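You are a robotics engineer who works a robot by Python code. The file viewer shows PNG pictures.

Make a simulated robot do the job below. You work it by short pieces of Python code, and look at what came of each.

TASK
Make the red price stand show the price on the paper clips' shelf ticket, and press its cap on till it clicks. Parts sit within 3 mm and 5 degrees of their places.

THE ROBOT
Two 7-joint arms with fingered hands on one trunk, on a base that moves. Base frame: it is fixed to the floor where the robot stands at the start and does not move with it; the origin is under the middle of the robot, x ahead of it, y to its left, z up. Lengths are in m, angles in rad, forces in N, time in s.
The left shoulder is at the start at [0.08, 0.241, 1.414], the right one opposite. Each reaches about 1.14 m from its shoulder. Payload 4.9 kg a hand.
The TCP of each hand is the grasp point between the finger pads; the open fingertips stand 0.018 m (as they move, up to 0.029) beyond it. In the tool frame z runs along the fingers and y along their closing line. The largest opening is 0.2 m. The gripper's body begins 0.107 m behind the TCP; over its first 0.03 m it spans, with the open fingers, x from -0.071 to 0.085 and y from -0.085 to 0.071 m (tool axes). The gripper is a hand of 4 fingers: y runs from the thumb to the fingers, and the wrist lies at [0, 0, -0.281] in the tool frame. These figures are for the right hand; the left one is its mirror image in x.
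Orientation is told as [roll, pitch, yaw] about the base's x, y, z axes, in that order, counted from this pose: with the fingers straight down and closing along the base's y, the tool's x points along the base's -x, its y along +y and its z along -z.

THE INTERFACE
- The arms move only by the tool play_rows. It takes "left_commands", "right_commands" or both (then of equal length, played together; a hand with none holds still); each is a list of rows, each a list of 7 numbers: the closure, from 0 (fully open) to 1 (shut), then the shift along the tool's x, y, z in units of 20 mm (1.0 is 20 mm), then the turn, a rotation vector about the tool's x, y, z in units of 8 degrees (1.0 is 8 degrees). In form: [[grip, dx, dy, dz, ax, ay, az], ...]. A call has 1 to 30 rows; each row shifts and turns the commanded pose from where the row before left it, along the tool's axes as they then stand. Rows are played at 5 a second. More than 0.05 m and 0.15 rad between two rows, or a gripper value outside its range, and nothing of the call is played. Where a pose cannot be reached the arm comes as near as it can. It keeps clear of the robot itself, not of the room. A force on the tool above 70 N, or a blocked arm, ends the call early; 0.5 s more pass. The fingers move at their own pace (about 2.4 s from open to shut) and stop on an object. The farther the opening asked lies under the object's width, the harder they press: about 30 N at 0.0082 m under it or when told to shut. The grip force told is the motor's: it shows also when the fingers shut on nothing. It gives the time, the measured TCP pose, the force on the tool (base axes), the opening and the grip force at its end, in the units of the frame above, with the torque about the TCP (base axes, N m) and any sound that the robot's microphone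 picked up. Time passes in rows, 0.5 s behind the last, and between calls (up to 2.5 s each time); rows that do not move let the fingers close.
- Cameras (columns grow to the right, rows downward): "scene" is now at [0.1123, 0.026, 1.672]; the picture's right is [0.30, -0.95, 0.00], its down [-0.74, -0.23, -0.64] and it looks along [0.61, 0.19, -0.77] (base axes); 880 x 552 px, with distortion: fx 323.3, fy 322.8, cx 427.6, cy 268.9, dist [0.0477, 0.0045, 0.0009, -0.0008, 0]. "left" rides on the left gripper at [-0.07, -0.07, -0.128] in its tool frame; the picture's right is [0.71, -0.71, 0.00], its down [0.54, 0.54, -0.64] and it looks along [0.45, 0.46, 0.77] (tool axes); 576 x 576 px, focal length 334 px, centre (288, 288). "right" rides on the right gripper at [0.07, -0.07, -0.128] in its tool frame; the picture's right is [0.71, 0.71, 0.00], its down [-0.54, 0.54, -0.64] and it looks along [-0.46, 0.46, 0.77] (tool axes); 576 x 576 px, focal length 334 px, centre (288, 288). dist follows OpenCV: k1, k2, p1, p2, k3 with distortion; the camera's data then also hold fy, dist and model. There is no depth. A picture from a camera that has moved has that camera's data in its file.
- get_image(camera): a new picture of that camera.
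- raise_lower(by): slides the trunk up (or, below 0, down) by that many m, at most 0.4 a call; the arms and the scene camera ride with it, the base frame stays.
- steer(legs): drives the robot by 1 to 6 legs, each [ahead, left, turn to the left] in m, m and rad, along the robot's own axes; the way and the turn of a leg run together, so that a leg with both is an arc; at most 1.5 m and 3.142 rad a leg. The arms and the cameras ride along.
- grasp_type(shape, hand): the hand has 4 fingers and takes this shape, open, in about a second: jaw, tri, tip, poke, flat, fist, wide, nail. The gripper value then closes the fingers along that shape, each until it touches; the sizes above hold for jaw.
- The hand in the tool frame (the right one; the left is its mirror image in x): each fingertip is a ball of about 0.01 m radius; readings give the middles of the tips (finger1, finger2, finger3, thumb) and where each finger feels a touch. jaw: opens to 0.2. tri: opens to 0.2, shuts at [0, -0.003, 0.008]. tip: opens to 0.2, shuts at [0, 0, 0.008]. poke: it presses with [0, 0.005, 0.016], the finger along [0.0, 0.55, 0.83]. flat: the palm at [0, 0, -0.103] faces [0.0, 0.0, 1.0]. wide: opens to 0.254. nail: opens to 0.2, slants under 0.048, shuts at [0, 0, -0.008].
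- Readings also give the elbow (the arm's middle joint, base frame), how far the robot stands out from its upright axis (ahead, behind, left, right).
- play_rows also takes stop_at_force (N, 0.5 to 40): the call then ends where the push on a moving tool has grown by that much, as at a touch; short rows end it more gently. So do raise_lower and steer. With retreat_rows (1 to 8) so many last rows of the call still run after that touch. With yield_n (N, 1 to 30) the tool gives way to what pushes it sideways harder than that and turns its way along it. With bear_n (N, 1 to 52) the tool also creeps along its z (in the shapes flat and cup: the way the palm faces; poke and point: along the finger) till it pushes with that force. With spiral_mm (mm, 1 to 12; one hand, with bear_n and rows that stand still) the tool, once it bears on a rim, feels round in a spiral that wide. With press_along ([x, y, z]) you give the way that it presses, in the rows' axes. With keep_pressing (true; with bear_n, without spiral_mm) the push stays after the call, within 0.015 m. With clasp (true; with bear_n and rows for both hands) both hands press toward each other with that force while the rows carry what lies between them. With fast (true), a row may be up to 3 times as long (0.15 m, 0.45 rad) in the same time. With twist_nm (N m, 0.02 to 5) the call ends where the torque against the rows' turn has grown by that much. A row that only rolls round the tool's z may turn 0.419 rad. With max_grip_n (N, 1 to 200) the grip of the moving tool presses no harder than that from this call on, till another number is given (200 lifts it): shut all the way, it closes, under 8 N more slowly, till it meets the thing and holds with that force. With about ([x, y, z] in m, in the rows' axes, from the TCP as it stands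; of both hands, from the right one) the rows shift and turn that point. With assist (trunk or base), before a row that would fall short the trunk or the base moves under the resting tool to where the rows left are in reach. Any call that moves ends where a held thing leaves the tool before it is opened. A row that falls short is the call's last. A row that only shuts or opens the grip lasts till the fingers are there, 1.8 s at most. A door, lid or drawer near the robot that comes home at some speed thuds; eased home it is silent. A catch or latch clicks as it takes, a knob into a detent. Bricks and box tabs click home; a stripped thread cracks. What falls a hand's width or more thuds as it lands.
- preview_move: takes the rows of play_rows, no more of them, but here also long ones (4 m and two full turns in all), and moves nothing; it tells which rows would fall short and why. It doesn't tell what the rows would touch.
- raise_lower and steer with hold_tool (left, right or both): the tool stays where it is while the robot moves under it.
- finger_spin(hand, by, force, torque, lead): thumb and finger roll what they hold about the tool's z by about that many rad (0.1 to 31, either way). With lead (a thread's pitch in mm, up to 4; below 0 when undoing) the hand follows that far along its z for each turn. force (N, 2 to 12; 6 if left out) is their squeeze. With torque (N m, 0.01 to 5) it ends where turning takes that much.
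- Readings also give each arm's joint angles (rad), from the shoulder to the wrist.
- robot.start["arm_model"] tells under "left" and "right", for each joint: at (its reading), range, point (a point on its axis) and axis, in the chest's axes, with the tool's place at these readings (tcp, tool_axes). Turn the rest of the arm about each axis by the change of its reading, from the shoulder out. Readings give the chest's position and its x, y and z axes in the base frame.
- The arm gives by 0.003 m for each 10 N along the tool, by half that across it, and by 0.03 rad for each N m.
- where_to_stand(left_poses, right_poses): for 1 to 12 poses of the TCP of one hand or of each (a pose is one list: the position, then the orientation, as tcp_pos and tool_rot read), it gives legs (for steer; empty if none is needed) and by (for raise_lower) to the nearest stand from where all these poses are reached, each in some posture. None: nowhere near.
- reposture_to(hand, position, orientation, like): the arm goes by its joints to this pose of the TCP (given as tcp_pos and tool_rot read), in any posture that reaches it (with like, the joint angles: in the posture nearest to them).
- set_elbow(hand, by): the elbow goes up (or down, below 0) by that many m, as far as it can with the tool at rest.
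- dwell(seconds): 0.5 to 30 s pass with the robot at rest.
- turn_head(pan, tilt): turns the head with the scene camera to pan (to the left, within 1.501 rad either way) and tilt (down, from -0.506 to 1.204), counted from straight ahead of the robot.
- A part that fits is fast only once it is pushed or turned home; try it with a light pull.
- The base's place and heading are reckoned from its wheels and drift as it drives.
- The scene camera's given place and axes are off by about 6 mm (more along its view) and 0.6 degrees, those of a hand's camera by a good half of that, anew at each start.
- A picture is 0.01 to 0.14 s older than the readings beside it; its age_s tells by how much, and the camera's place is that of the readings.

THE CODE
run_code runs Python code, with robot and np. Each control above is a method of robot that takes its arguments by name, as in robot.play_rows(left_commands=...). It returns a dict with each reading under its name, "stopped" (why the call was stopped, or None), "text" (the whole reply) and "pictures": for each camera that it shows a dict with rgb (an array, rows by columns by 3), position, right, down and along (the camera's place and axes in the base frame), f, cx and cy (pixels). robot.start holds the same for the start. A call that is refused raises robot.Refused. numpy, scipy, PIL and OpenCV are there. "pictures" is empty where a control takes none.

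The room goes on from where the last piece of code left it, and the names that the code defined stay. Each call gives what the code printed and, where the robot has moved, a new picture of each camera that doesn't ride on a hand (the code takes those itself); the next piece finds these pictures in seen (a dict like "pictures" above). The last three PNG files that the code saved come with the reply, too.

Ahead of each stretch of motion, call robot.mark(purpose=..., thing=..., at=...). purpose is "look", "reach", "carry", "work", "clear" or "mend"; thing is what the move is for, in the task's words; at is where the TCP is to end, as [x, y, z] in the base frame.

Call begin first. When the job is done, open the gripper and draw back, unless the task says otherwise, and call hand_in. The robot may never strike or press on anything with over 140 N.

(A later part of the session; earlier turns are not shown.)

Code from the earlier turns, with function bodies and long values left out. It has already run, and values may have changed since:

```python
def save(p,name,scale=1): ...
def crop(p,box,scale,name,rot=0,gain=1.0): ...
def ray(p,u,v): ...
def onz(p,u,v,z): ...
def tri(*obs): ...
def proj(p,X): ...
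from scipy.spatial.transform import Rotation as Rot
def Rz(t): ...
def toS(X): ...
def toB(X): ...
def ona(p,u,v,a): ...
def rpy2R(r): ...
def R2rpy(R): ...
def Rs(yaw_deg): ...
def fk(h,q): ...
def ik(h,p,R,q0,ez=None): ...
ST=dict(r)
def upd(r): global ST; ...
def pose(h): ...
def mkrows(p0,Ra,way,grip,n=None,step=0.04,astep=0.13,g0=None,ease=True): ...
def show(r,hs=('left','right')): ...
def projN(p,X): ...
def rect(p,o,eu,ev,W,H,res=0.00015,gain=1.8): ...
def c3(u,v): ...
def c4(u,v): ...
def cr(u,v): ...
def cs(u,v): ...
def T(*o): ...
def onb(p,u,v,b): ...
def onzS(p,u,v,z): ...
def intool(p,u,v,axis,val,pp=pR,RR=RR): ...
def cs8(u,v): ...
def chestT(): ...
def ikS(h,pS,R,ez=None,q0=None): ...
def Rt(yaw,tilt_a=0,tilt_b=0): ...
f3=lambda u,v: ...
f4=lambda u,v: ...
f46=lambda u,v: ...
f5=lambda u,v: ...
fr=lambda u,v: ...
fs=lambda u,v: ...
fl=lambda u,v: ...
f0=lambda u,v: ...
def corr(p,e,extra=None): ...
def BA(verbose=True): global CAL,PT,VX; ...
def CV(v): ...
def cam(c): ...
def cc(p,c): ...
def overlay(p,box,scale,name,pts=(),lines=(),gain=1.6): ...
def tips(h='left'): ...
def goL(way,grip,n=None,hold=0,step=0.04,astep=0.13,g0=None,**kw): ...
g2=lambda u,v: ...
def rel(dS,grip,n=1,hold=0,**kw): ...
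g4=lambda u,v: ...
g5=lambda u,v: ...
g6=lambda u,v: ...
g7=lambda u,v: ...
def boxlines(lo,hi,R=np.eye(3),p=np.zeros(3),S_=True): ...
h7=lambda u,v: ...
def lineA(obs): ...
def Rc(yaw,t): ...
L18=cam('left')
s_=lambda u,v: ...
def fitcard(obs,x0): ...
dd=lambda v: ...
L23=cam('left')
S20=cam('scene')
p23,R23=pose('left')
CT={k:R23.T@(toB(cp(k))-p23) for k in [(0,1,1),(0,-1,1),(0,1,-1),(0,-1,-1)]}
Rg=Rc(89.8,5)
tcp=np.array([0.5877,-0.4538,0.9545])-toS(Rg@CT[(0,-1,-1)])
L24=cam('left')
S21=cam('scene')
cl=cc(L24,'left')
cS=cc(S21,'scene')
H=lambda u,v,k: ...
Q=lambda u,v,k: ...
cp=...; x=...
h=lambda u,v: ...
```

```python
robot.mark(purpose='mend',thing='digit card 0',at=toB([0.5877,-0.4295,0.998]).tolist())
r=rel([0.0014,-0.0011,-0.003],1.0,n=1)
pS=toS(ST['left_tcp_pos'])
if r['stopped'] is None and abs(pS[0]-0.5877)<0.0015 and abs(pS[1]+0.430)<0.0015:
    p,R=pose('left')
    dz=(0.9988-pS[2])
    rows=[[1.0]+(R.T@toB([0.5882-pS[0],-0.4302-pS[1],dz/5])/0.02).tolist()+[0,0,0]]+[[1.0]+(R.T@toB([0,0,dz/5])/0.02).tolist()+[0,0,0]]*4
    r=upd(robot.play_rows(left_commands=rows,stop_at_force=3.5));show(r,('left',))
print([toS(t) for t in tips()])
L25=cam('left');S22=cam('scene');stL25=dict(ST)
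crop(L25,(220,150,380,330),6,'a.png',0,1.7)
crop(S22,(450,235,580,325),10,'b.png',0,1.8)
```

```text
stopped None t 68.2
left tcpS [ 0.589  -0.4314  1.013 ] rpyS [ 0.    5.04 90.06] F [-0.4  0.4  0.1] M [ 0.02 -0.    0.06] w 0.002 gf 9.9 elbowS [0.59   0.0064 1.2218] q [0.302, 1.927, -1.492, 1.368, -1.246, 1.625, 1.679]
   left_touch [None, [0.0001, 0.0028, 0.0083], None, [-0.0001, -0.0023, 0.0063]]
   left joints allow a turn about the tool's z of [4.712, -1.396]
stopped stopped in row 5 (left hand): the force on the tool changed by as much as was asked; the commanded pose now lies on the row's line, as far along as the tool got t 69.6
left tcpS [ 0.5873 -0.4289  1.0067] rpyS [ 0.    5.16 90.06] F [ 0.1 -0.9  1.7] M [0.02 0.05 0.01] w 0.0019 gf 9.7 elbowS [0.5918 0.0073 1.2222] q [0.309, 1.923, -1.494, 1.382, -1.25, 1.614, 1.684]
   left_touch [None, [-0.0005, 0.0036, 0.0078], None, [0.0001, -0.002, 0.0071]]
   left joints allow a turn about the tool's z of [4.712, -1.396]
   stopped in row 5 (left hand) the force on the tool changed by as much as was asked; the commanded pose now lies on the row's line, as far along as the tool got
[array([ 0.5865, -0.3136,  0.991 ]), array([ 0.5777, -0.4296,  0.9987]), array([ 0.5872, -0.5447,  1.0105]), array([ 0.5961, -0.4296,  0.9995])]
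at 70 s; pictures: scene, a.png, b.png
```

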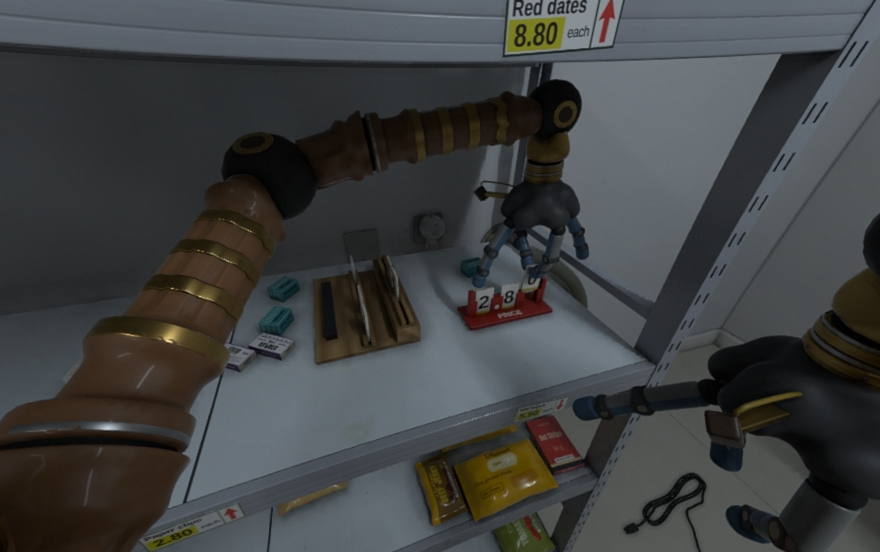

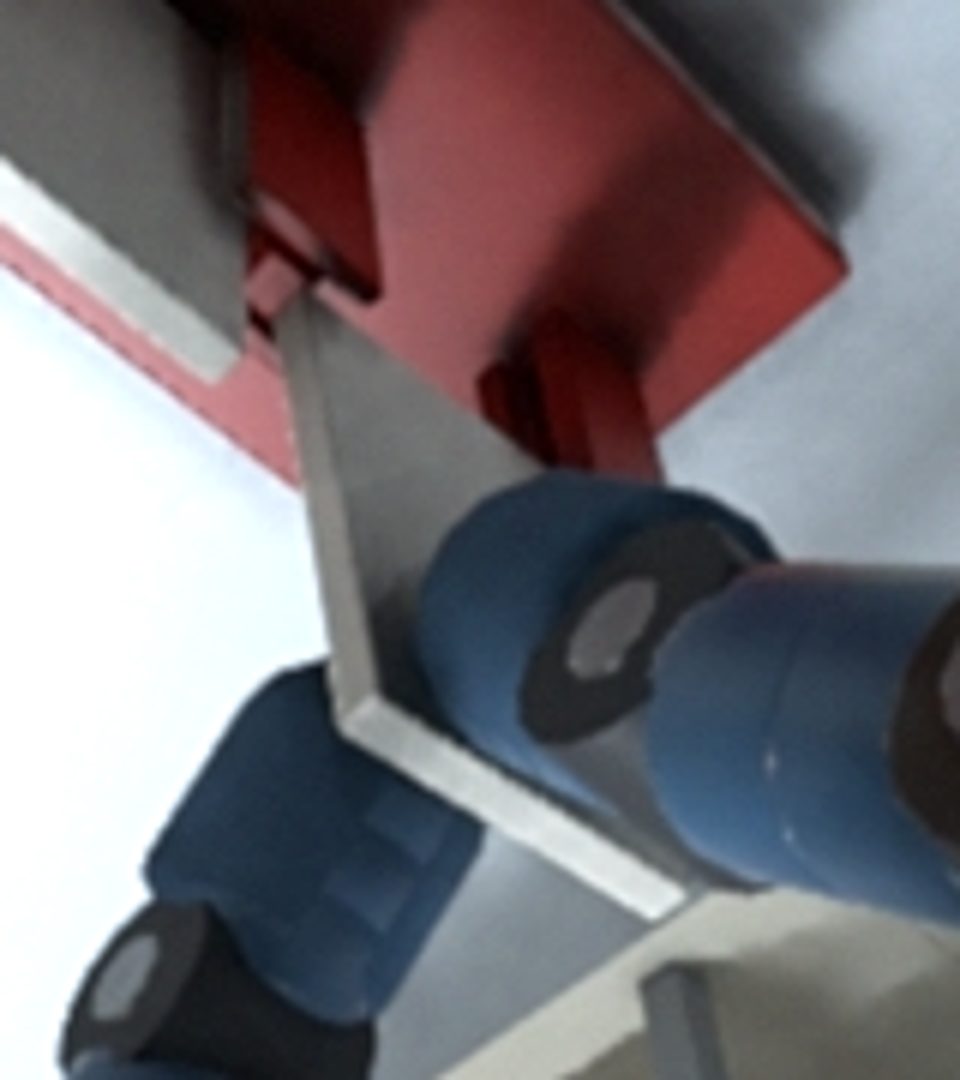

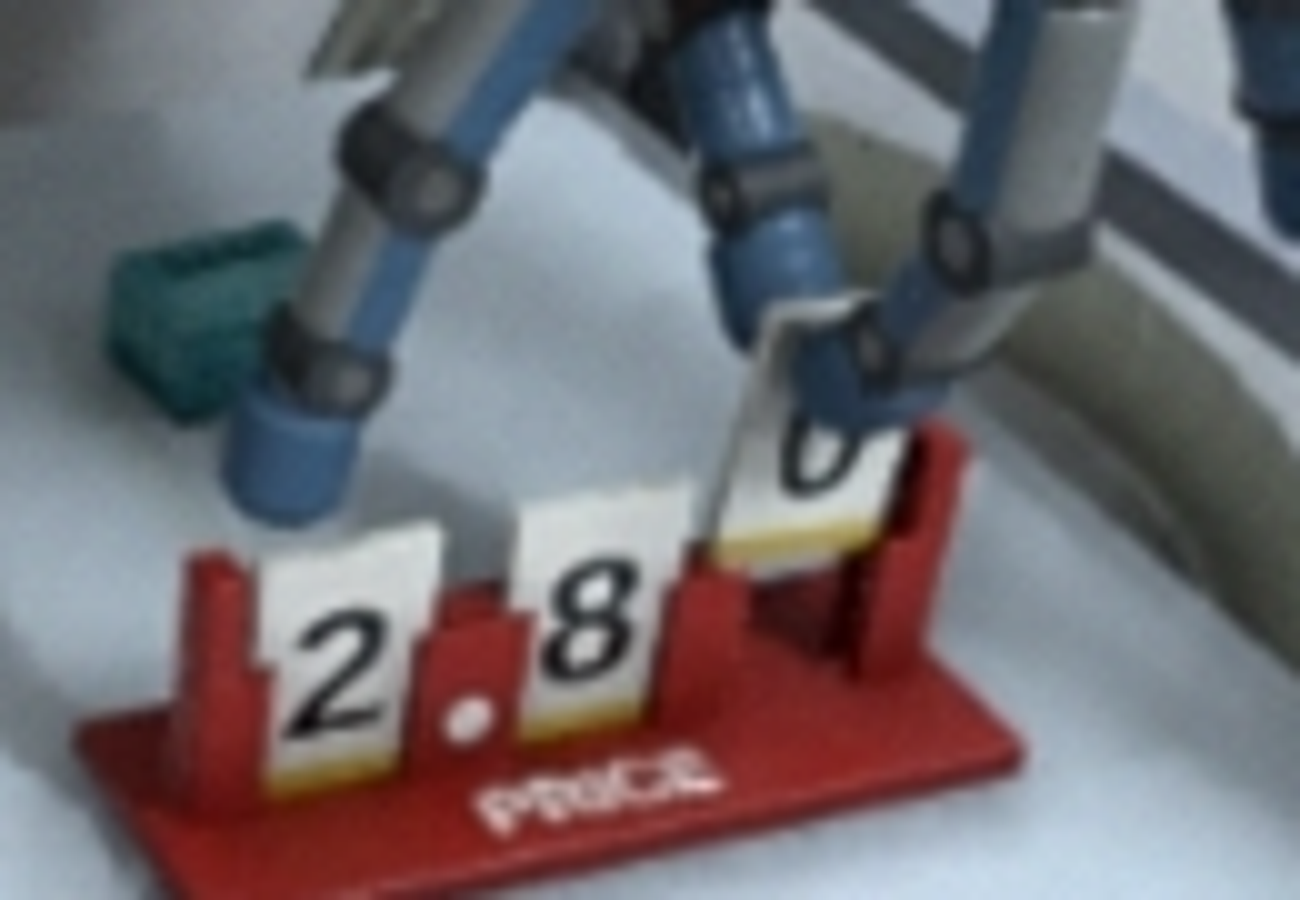

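```python
p,R=pose('left')
dd=lambda v:(R.T@toB(v)/0.02).tolist()+[0,0,0]
rows=[[1.0]+dd([0.0003,-0.0018,0.0])]+[[1.0]+dd([0,-0.0001,-0.0027])]*3
r=upd(robot.play_rows(left_commands=rows,stop_at_force=4));show(r,('left',))
print([toS(t) for t in tips()])
L26=cam('left');S23=cam('scene');stL26=dict(ST)
crop(L26,(220,150,380,330),6,'a.png',0,1.7)
crop(S23,(450,235,580,325),10,'b.png',0,1.8)
```

```text
stopped stopped in row 3 (left hand): the force on the tool changed by as much as was asked; the commanded pose now lies on the row's line, as far along as the tool got t 70.8
left tcpS [ 0.5867 -0.4314  1.0064] rpyS [ 0.    5.04 90.06] F [0.7 0.  0.8] M [-0.02  0.02  0.  ] w 0.0019 gf 9.9 elbowS [0.5909 0.0076 1.2226] q [0.304, 1.922, -1.497, 1.377, -1.251, 1.616, 1.682]
   left_touch [None, [0.0006, 0.0029, 0.0082], None, [-0.0007, -0.002, 0.0073]]
   left joints allow a turn about the tool's z of [4.712, -1.396]
   stopped in row 3 (left hand) the force on the tool changed by as much as was asked; the commanded pose now lies on the row's line, as far along as the tool got
[array([ 0.5859, -0.316 ,  0.9909]), array([ 0.5771, -0.4321,  0.9984]), array([ 0.5866, -0.5472,  1.01  ]), array([ 0.5955, -0.4321,  0.9992])]
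at 71 s; pictures: scene, a.png, b.png
```

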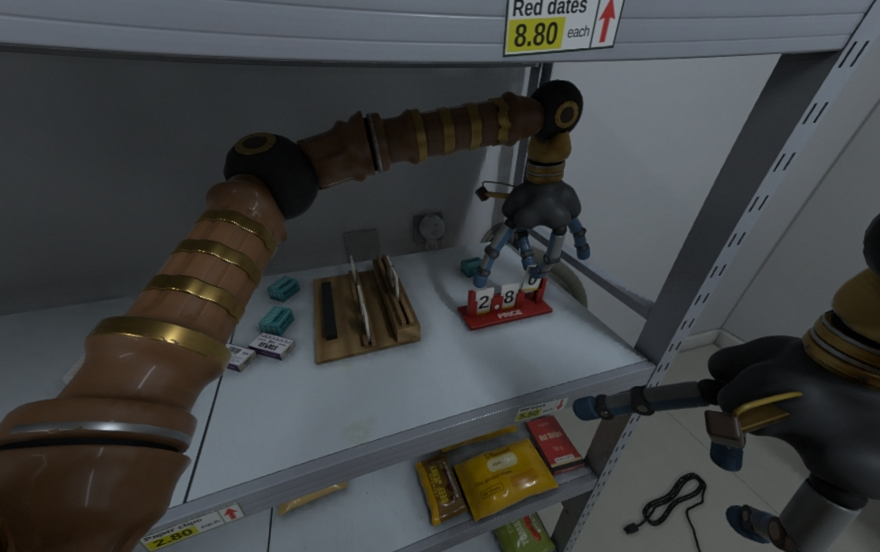

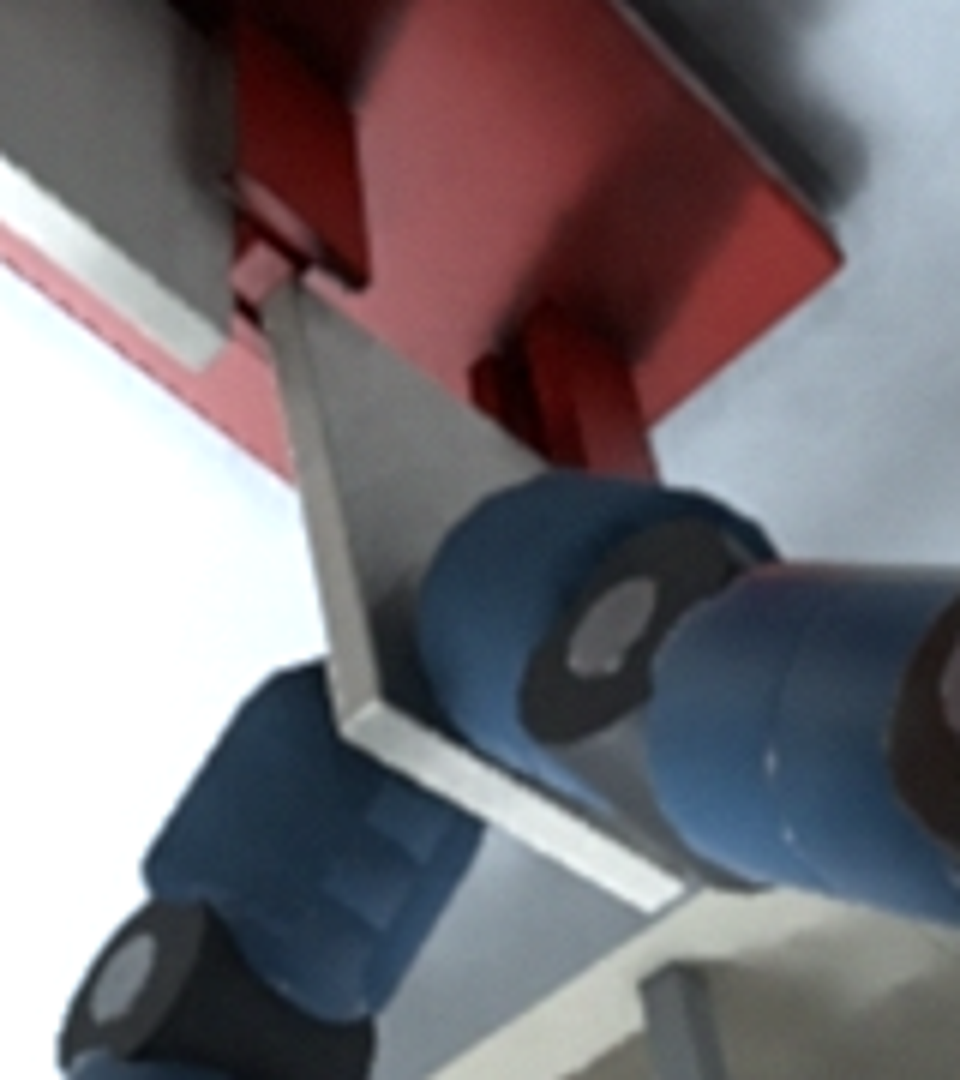

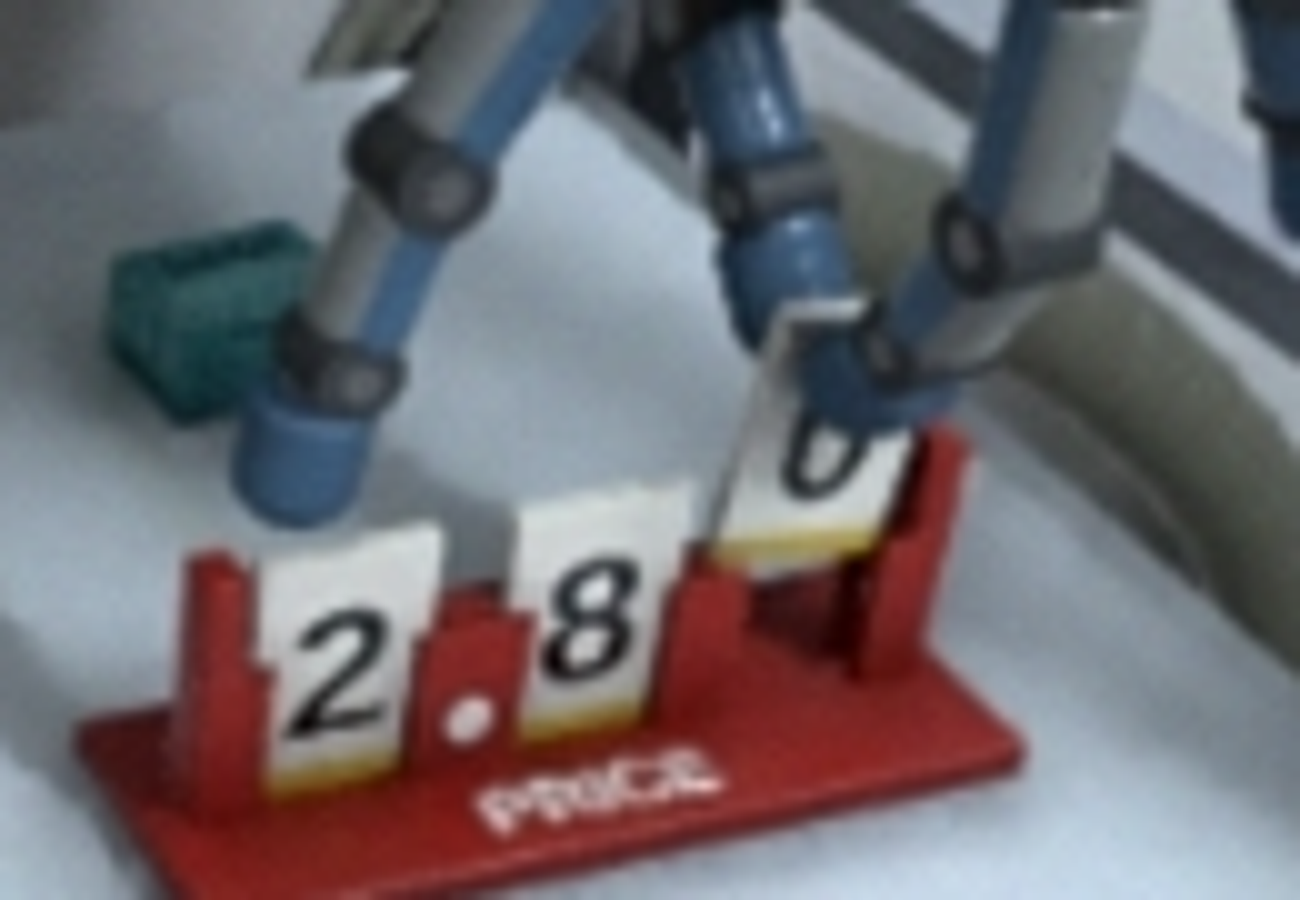

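```python
cl=cc(L26,'left');cS=cc(S23,'scene')
H=lambda u,v,k:(cl,220+u/6,150+v/6,k,0.5)
Q=lambda u,v,k:(cS,450+u/10,235+v/10,k,0.5)
x,cp=fitcard([H(378,699,(1,1,1)),H(340,735,(-1,1,1)),H(685,888,(1,-1,1)),H(650,915,(-1,-1,1)),H(292,277,(1,1,-1)),H(262,305,(-1,1,-1)),Q(785,318,(-1,1,1)),Q(718,562,(-1,1,-1))],np.array([0.587,-0.435,0.975,0.1,0,0]))
print(x[:3],np.degrees(x[3:]))
for k in [(0,1,1),(0,-1,1),(0,1,-1),(0,-1,-1)]: print(k,cp(k))
h=lambda u,v:(cl,220+u/6,150+v/6)
for nm,u,v,z in [('P2 back lip R',371,281,0.9502),('P2 back lip L',240,172,0.9502),('web top L back',260,240,0.950),('web top L front',230,275,0.950),('stand BR',845,260,0.911)]: print(nm,onzS(*h(u,v),z))
crop(L26,(245,170,295,220),22,'a.png',0,2.6)
crop(L24,(250,165,300,215),22,'b.png',0,2.6)
crop(L18,(250,160,300,210),22,'c.png',0,2.6)
```

```text
res [-0.6  0.6  0.3 -1.7  0.6  1.8  1.1  0.6 -0.9 -0.5 -0.1 -0.7  1.5  0.9
 -0.6  1.9]
[ 0.5872 -0.4368  0.9757] [ 6.8378  0.1795 -0.1042]
(0, 1, 1) [ 0.5873 -0.4205  1.0079]
(0, -1, 1) [ 0.5872 -0.4602  1.0031]
(0, 1, -1) [ 0.5871 -0.4133  0.9483]
(0, -1, -1) [ 0.587  -0.4531  0.9435]
P2 back lip R [ 0.5948 -0.4189  0.9502]
P2 back lip L [ 0.5945 -0.4021  0.9502]
web top L back [ 0.5906 -0.4081  0.95  ]
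web top L front [ 0.5859 -0.4085  0.95  ]
stand BR [ 0.622  -0.4748  0.911 ]
at 71 s; pictures: a.png, b.png, c.png
```

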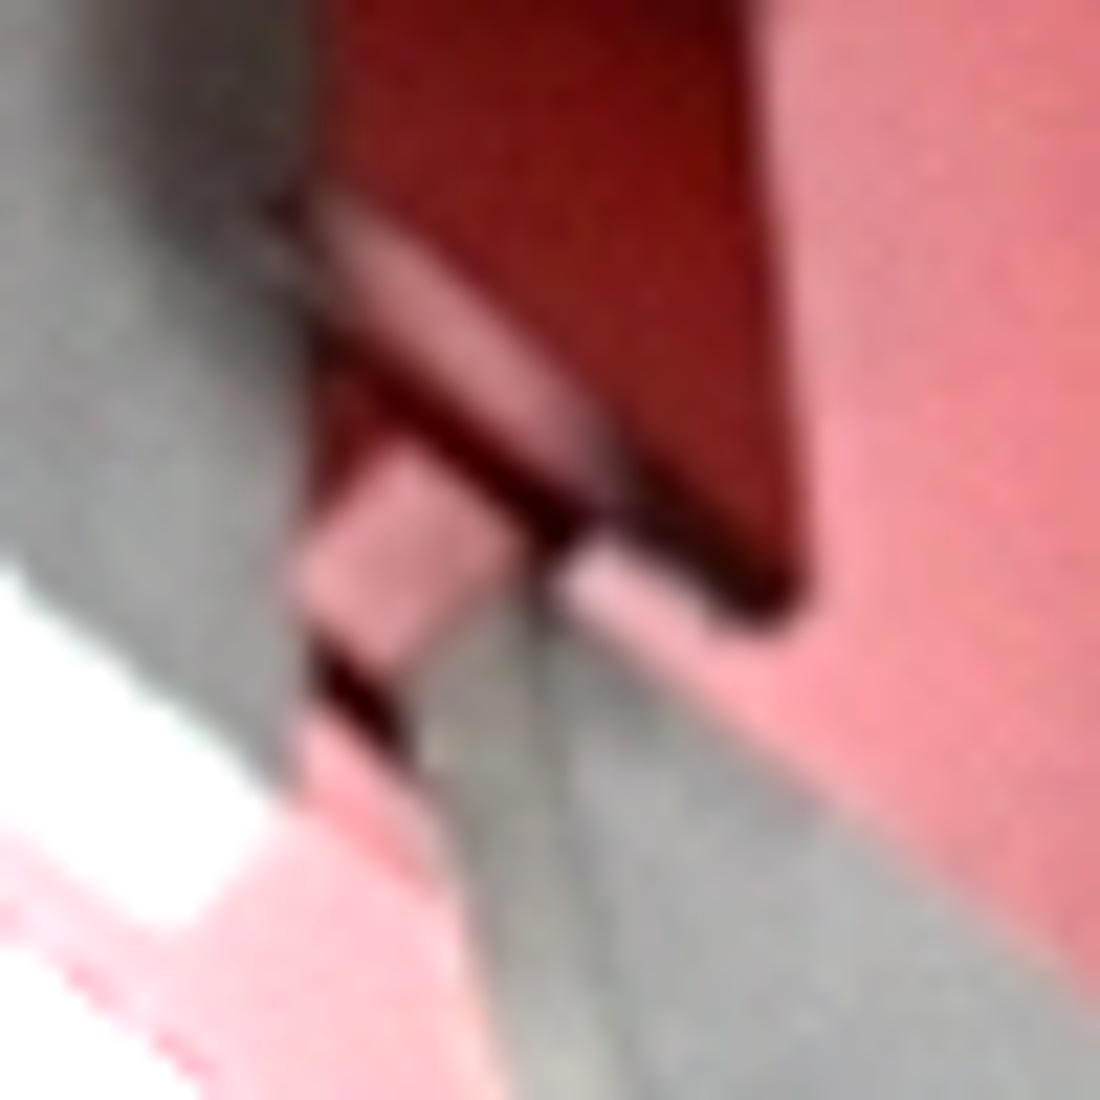

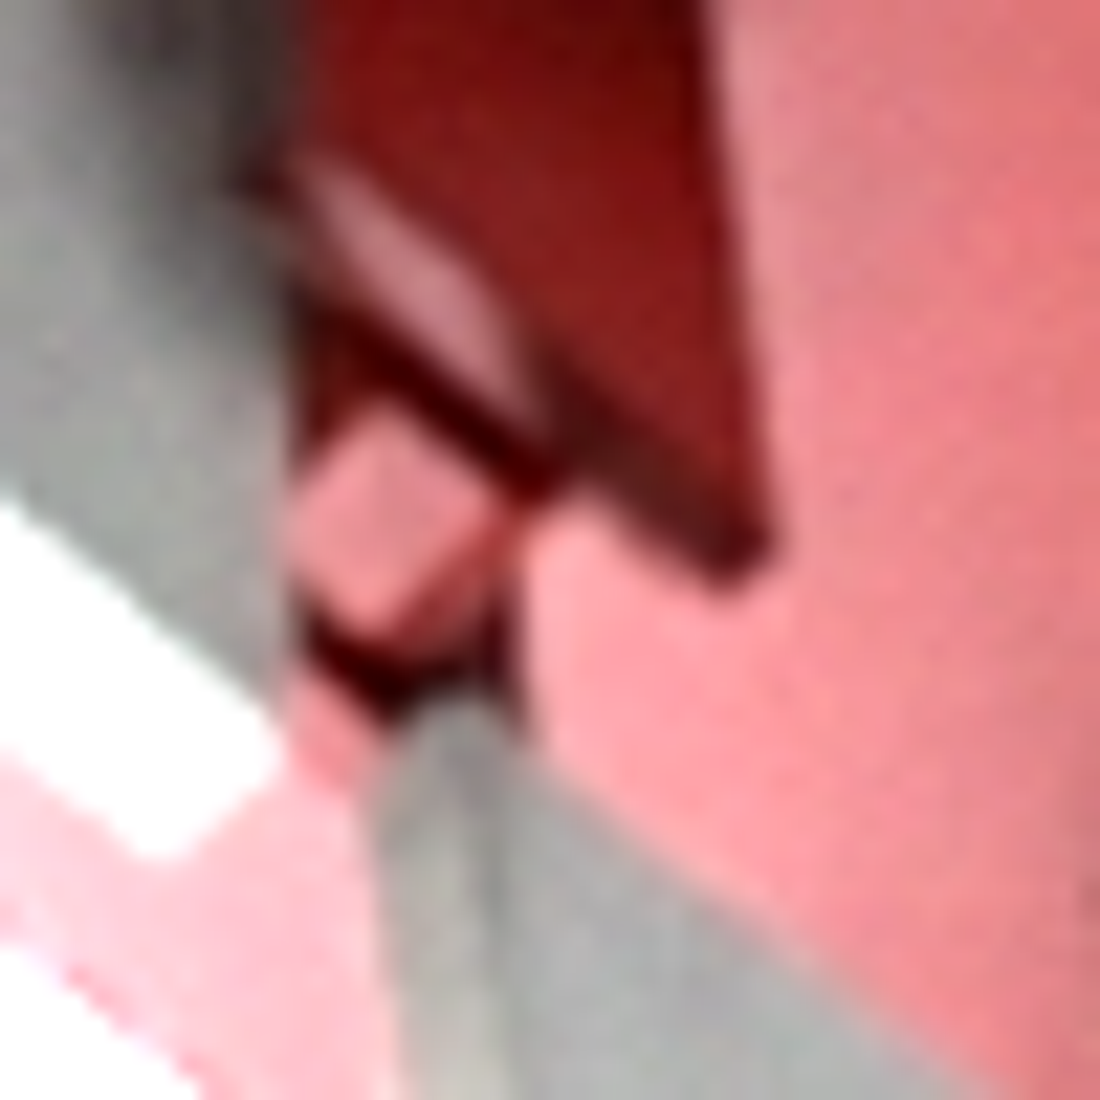

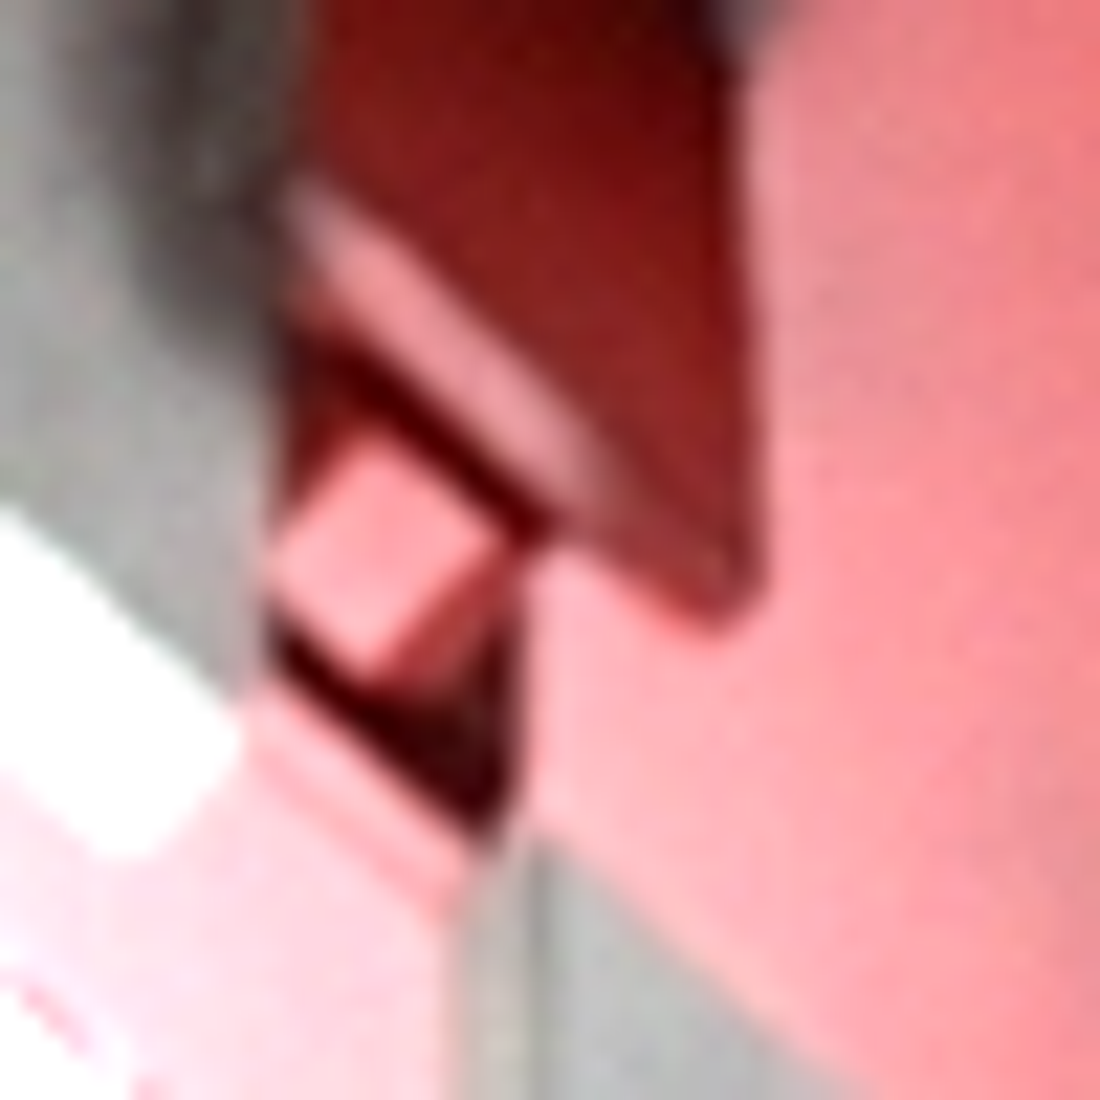

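```python
p,R=pose('left')
robot.mark(purpose='mend',thing='digit card 0',at=(p+toB([0.0007,0.0143,0.0058])).tolist())
dd=lambda v:(R.T@toB(v)/0.02).tolist()+[0,0,0]
rows=[[1.0]+dd([0.0005,0.0005,0.0058])]+[[1.0]+dd([0,0.00345,0])]*4
r=upd(robot.play_rows(left_commands=rows,stop_at_force=3.5,max_grip_n=6));show(r,('left',))
print([toS(t) for t in tips()])
L27=cam('left');S24=cam('scene');stL27=dict(ST)
crop(L27,(220,150,380,330),6,'a.png',0,1.7)
crop(S24,(450,235,580,335),10,'b.png',0,1.8)
```

```text
stopped None t 72.2
left tcpS [ 0.5891 -0.416   1.0133] rpyS [ 0.    5.16 90.06] F [ 1.1 -0.1 -0.3] M [-0.04  0.03 -0.02] w 0.0004 gf 6.4 elbowS [0.5948 0.0211 1.2266] q [0.34, 1.93, -1.482, 1.414, -1.239, 1.616, 1.688]
   left_touch [None, [-0.0004, 0.0032, 0.0082], None, [-0.0004, -0.0024, 0.0081]]
   left joints allow a turn about the tool's z of [4.712, -1.396]
[array([ 0.5883, -0.3007,  0.9976]), array([ 0.5795, -0.4167,  1.0053]), array([ 0.5889, -0.5312,  1.0174]), array([ 0.5987, -0.4172,  1.0055])]
at 72 s; pictures: scene, a.png, b.png
```

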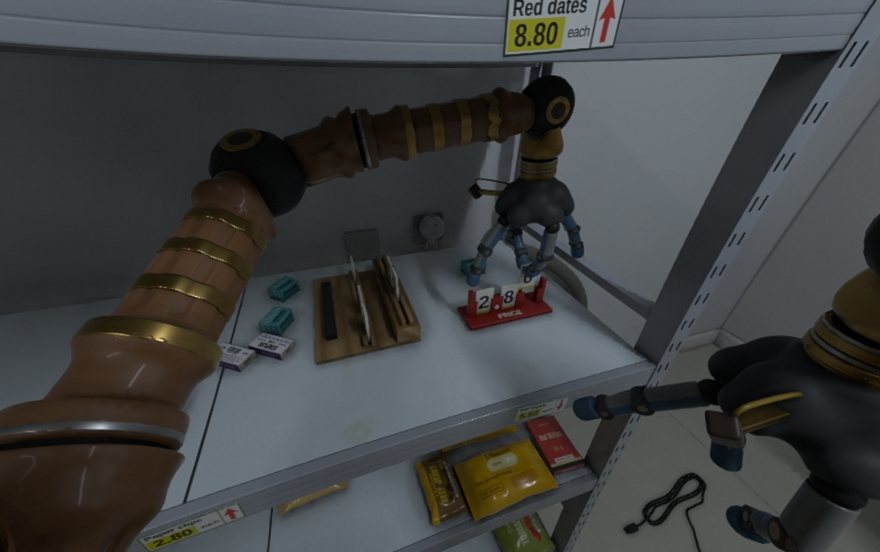

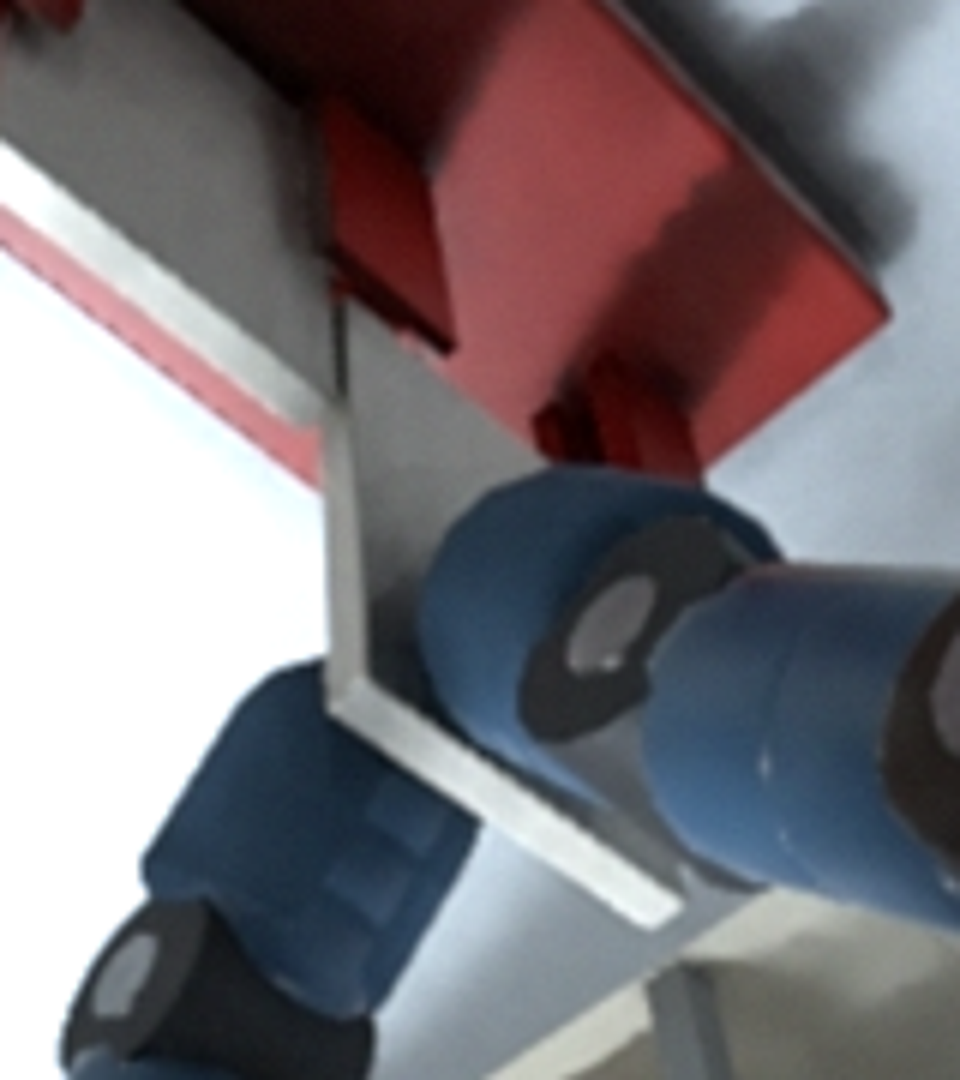

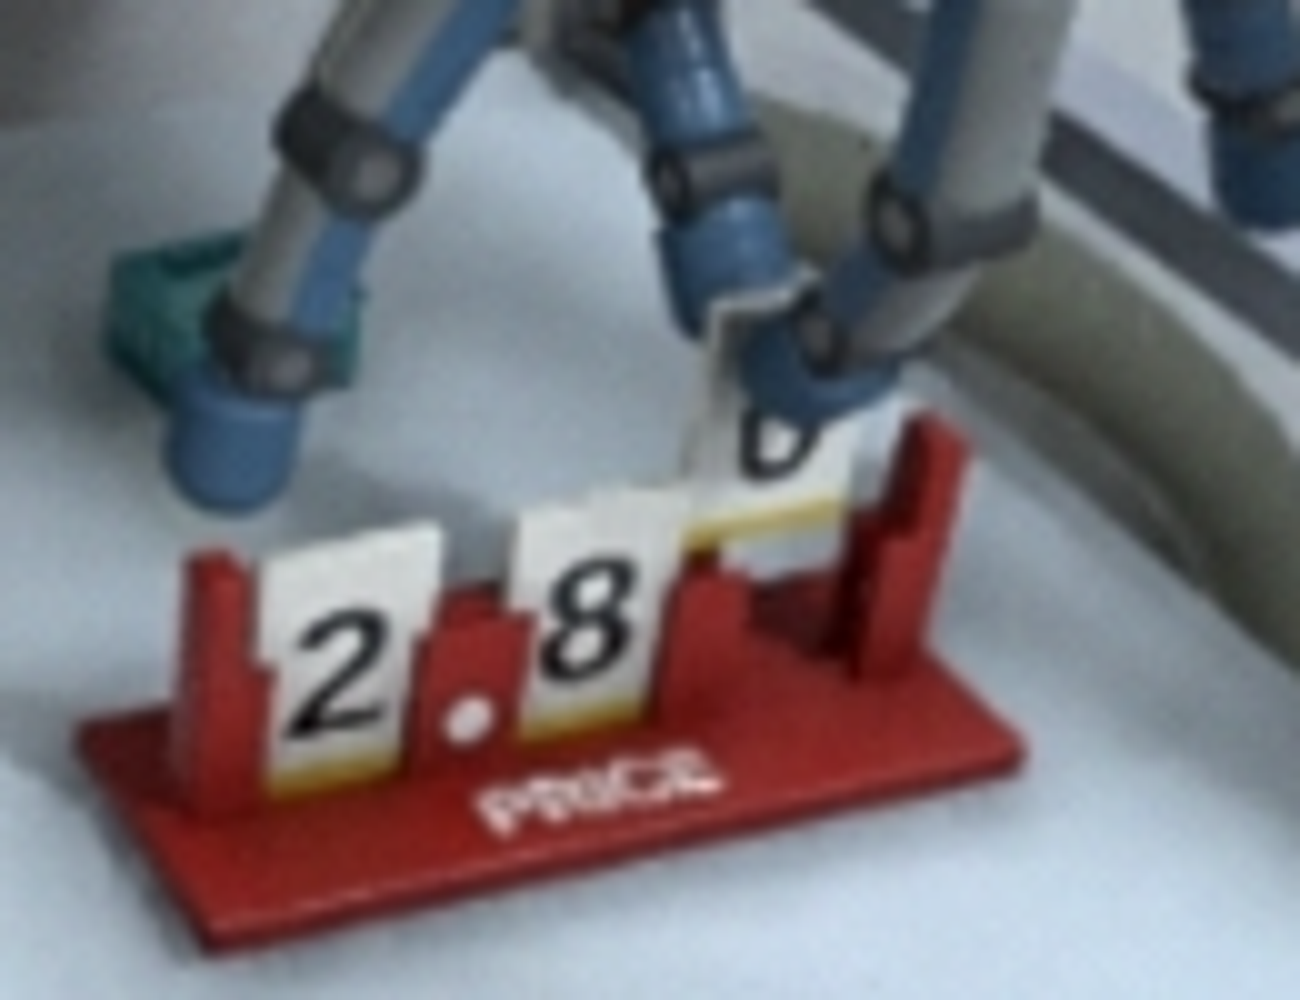

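```python
cl=cc(L27,'left');cS=cc(S24,'scene')
H=lambda u,v,k:(cl,220+u/6,150+v/6,k,0.5)
Q=lambda u,v,k:(cS,450+u/10,235+v/10,k,0.5)
x,cp=fitcard([H(366,675,(1,1,1)),H(326,711,(-1,1,1)),H(684,906,(1,-1,1)),H(650,933,(-1,-1,1)),H(348,293,(1,1,-1)),Q(718,310,(-1,1,1)),Q(686,551,(-1,1,-1)),Q(840,520,(-1,-1,-1))],np.array([0.587,-0.425,0.98,0.0,0,0]))
print(x[:3],np.degrees(x[3:]))
for k in [(0,1,1),(0,-1,1),(0,1,-1),(0,-1,-1)]: print(k,cp(k))
h=lambda u,v:(cl,220+u/6,150+v/6)
for nm,u,v,z in [('P2 back lip R',456,345,0.9502),('P2 back lip L',332,245,0.9502),('8 top R back',338,400,0.971),('8 top R front',308,428,0.971),('stand BR',892,316,0.911)]: print(nm,onzS(*h(u,v),z))
print('BL back',onzS(*h(348,293),0.9535),'edge',onzS(*h(548,465),0.9535))
```

```text
res [-1.1  0.9  0.8 -1.7  0.5  1.4  0.5 -0.1 -0.3  0.1  0.8  0.9 -2.3  1.
  0.2  0.1]
[ 0.5899 -0.425   0.9819] [-0.3892 -1.5308  0.2889]
(0, 1, 1) [ 0.589  -0.4048  1.0118]
(0, -1, 1) [ 0.5892 -0.4448  1.0121]
(0, 1, -1) [ 0.5906 -0.4052  0.9518]
(0, -1, -1) [ 0.5908 -0.4452  0.9521]
P2 back lip R [ 0.5954 -0.4183  0.9502]
P2 back lip L [ 0.5948 -0.4011  0.9502]
8 top R back [ 0.591  -0.4044  0.971 ]
8 top R front [ 0.5869 -0.4044  0.971 ]
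stand BR [ 0.6224 -0.4747  0.911 ]
BL back [ 0.5933 -0.4046  0.9535] edge [ 0.5932 -0.4344  0.9535]
at 72 s; pictures: none, as the robot has not moved
```

```python
p,R=pose('left')
robot.mark(purpose='mend',thing='digit card 0',at=(p+toB([-0.0016,-0.0094,-0.015])).tolist())
rel([-0.0012,-0.0092,0.0],1.0,n=2,max_grip_n=10)
L28=cam('left');S25=cam('scene');stL28=dict(ST)
crop(L28,(240,160,340,260),11,'a.png',0,2.2)
crop(S25,(500,250,570,315),14,'b.png',0,1.8)
```

```text
stopped None t 73.1
left tcpS [ 0.5878 -0.4265  1.0115] rpyS [ 0.    5.04 90.06] F [-0.  -0.2  0.4] M [-0.02 -0.02  0.03] w 0.0008 gf 10.1 elbowS [0.5896 0.0099 1.2254] q [0.314, 1.929, -1.492, 1.386, -1.243, 1.62, 1.684]
   left_touch [None, [0.0002, 0.0023, 0.0077], None, [-0.0005, -0.0012, 0.0083]]
   left joints allow a turn about the tool's z of [4.712, -1.396]
at 73 s; pictures: scene, a.png, b.png
```

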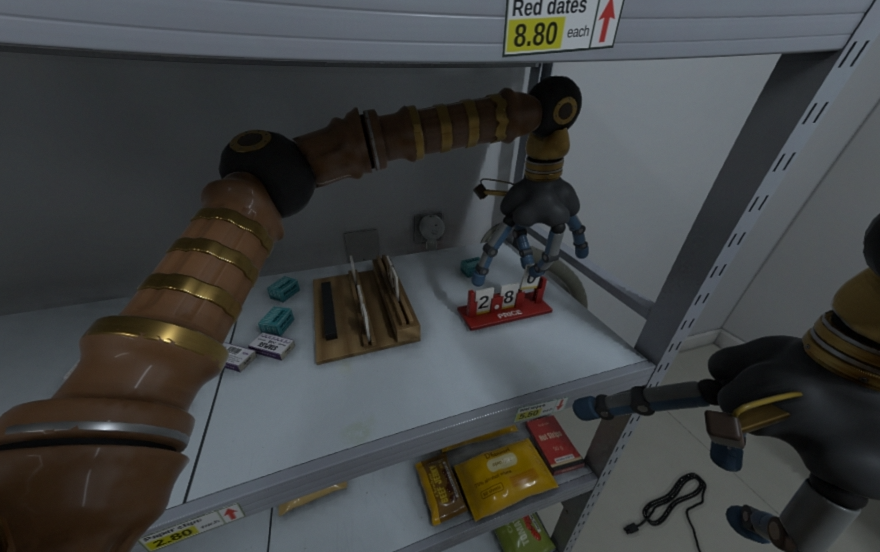

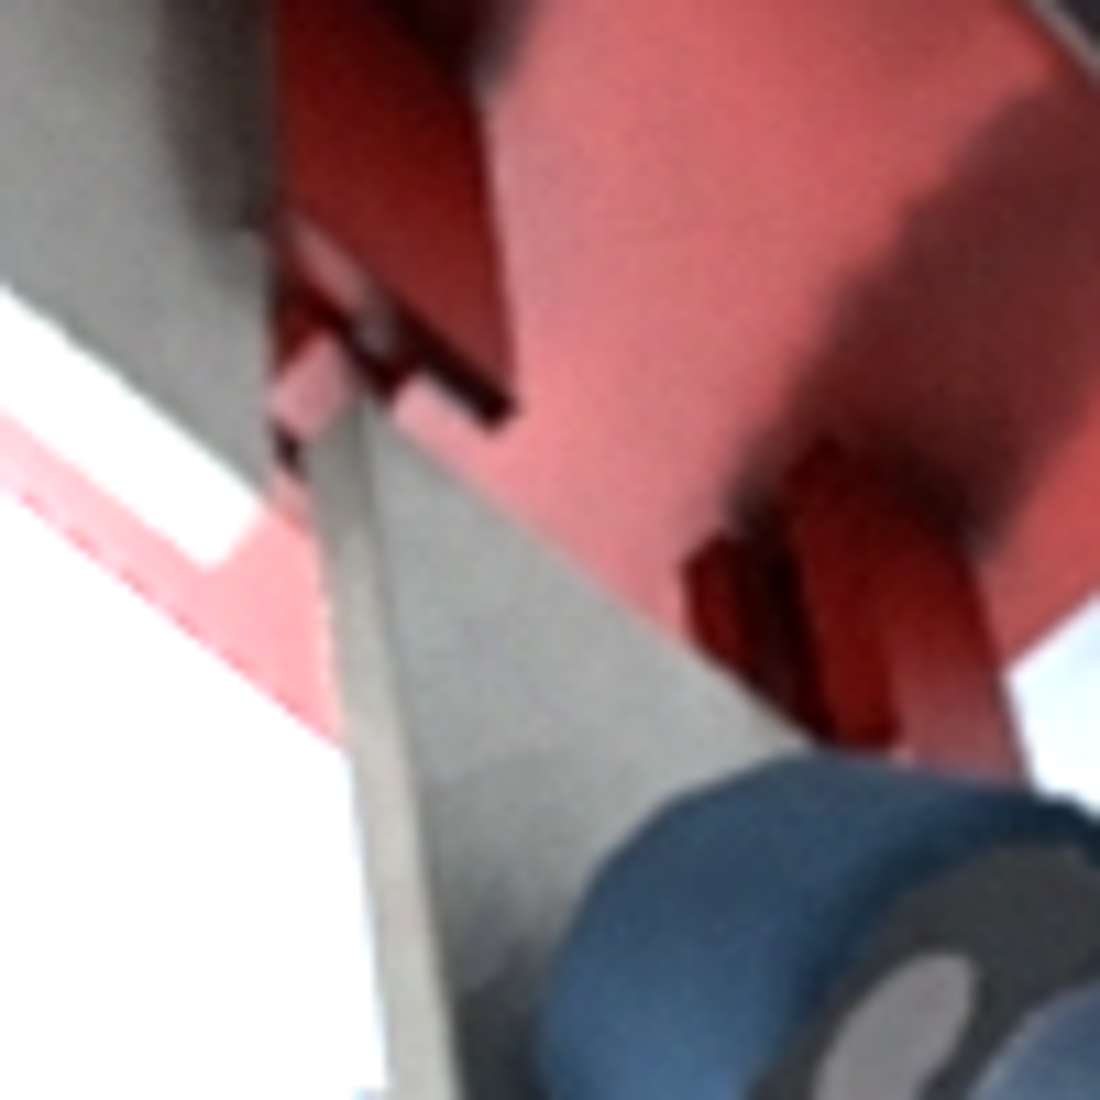

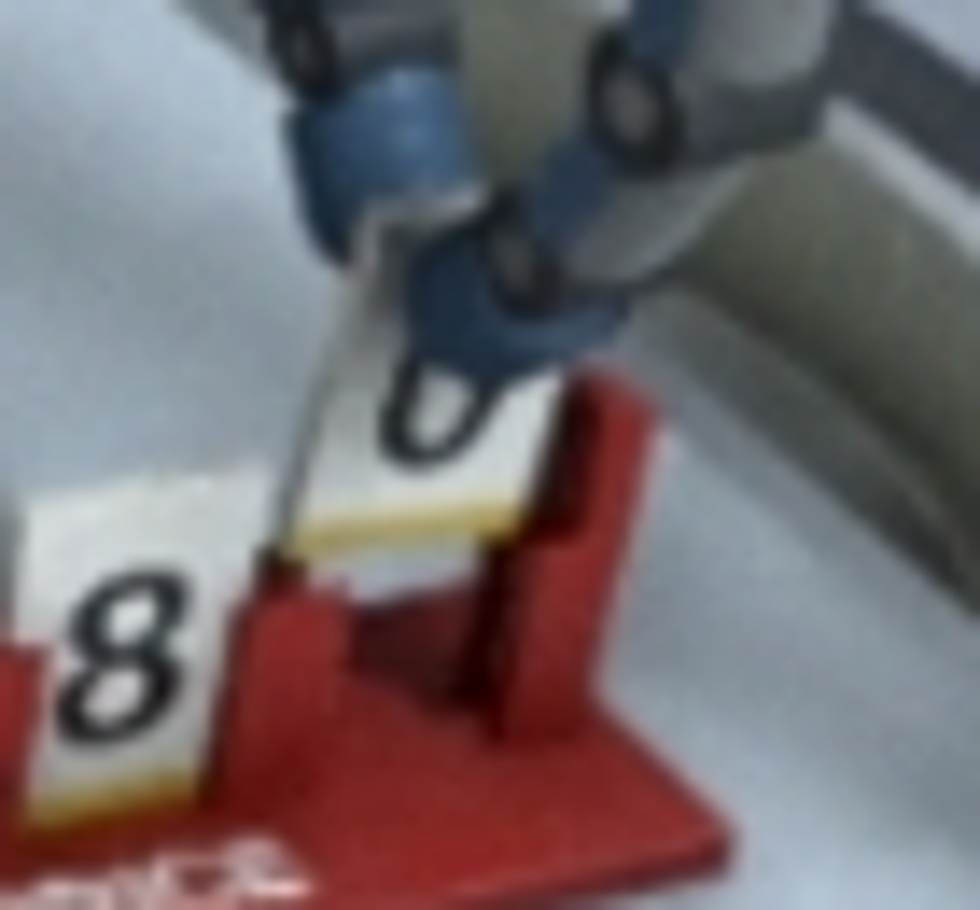

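```python
crop(L28,(220,150,380,330),6,'a.png',0,1.7)
cl=cc(L28,'left');cS=cc(S25,'scene')
h=lambda u,v:(cl,240+u/11,160+v/11)
print('lipR',onzS(*h(517,405),0.9502),'lip L',onzS(*h(280,205),0.9502),'BL back',[onzS(*h(358,390),z) for z in (0.950,0.952,0.954)],'edge',onzS(*h(830,752),0.950))
print('scene',ona(cS,500+290/14,250+565/14,0.586),ona(cS,500+515/14,250+535/14,0.586),ona(cS,500+372/14,250+218/14,0.586))
```

```text
lipR [ 0.595  -0.4191  0.9502] lip L [ 0.5947 -0.4018  0.9502] BL back [array([ 0.5896, -0.4121,  0.95  ]), array([ 0.5904, -0.4113,  0.952 ]), array([ 0.5911, -0.4106,  0.954 ])] edge [ 0.5916 -0.4489  0.95  ]
scene [ 0.586  -0.4114  0.9527] [ 0.586  -0.4505  0.9497] [ 0.586  -0.4141  1.0126]
at 73 s; pictures: a.png
```

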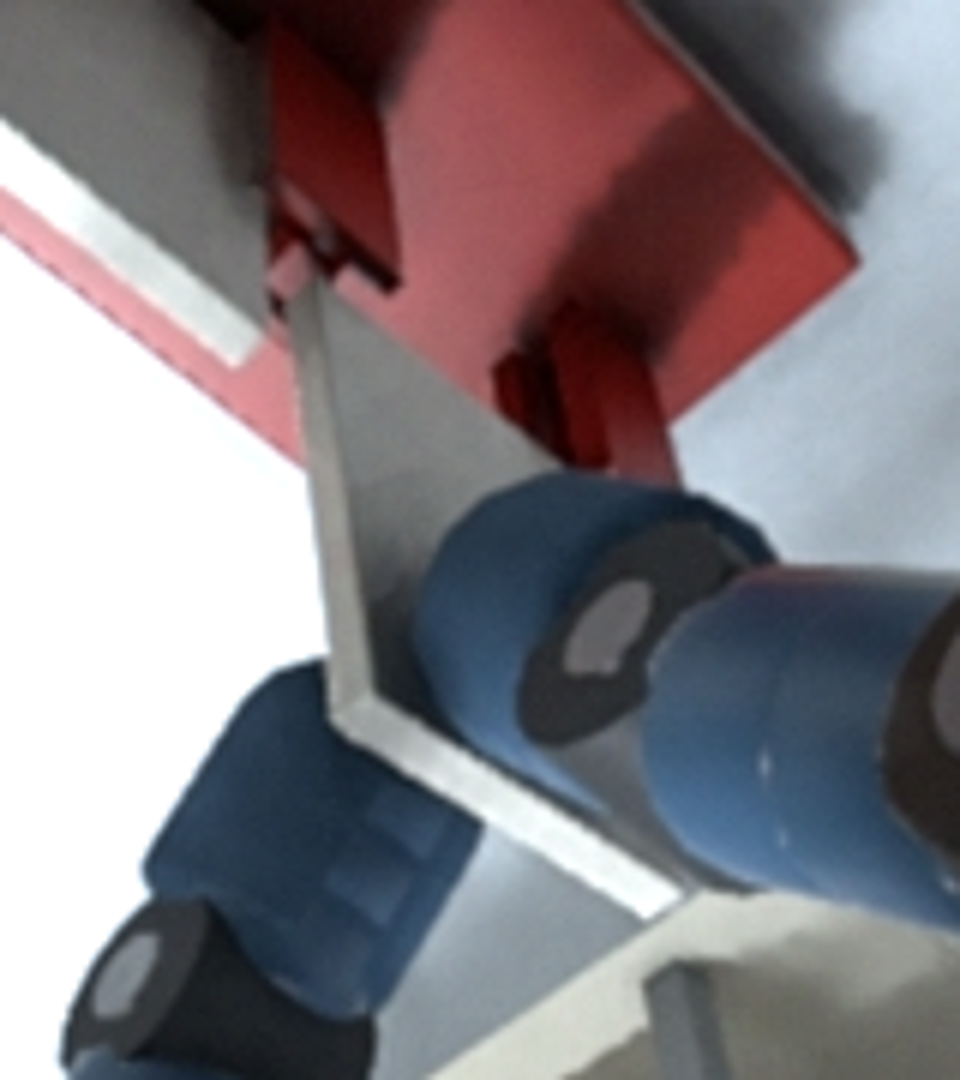

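```python
p,R=pose('left')
pin=toS(p+R@[0,0,0.008])+np.array([-0.0003,-0.0016,0.002])
Rg=Rot.from_rotvec(toB([-np.radians(2.5),0,0])).as_matrix()@R
tcp=pin-toS(Rg@[0,0,0.008])
goL([(tcp,Rg)],1.0,n=2)
L29=cam('left');S26=cam('scene');stL29=dict(ST)
crop(L29,(220,150,380,330),6,'a.png',0,1.7)
crop(L29,(250,170,300,220),20,'b.png',0,2.4)
crop(S26,(500,250,570,315),14,'c.png',0,1.8)
```

```text
stopped None t 73.9
left tcpS [ 0.5847 -0.4279  1.0143] rpyS [ 0.06  7.45 90.11] F [-0.5  0.8 -0.7] M [-0.01 -0.    0.  ] w 0.0008 gf 9.6 elbowS [0.5938 0.0237 1.2226] q [0.339, 1.925, -1.473, 1.417, -1.251, 1.583, 1.696]
   left_touch [None, [-0.0005, 0.0028, 0.0085], None, [0.0001, -0.0019, 0.008]]
   left joints allow a turn about the tool's z of [4.712, -1.396]
at 74 s; pictures: scene, a.png, b.png, c.png
```

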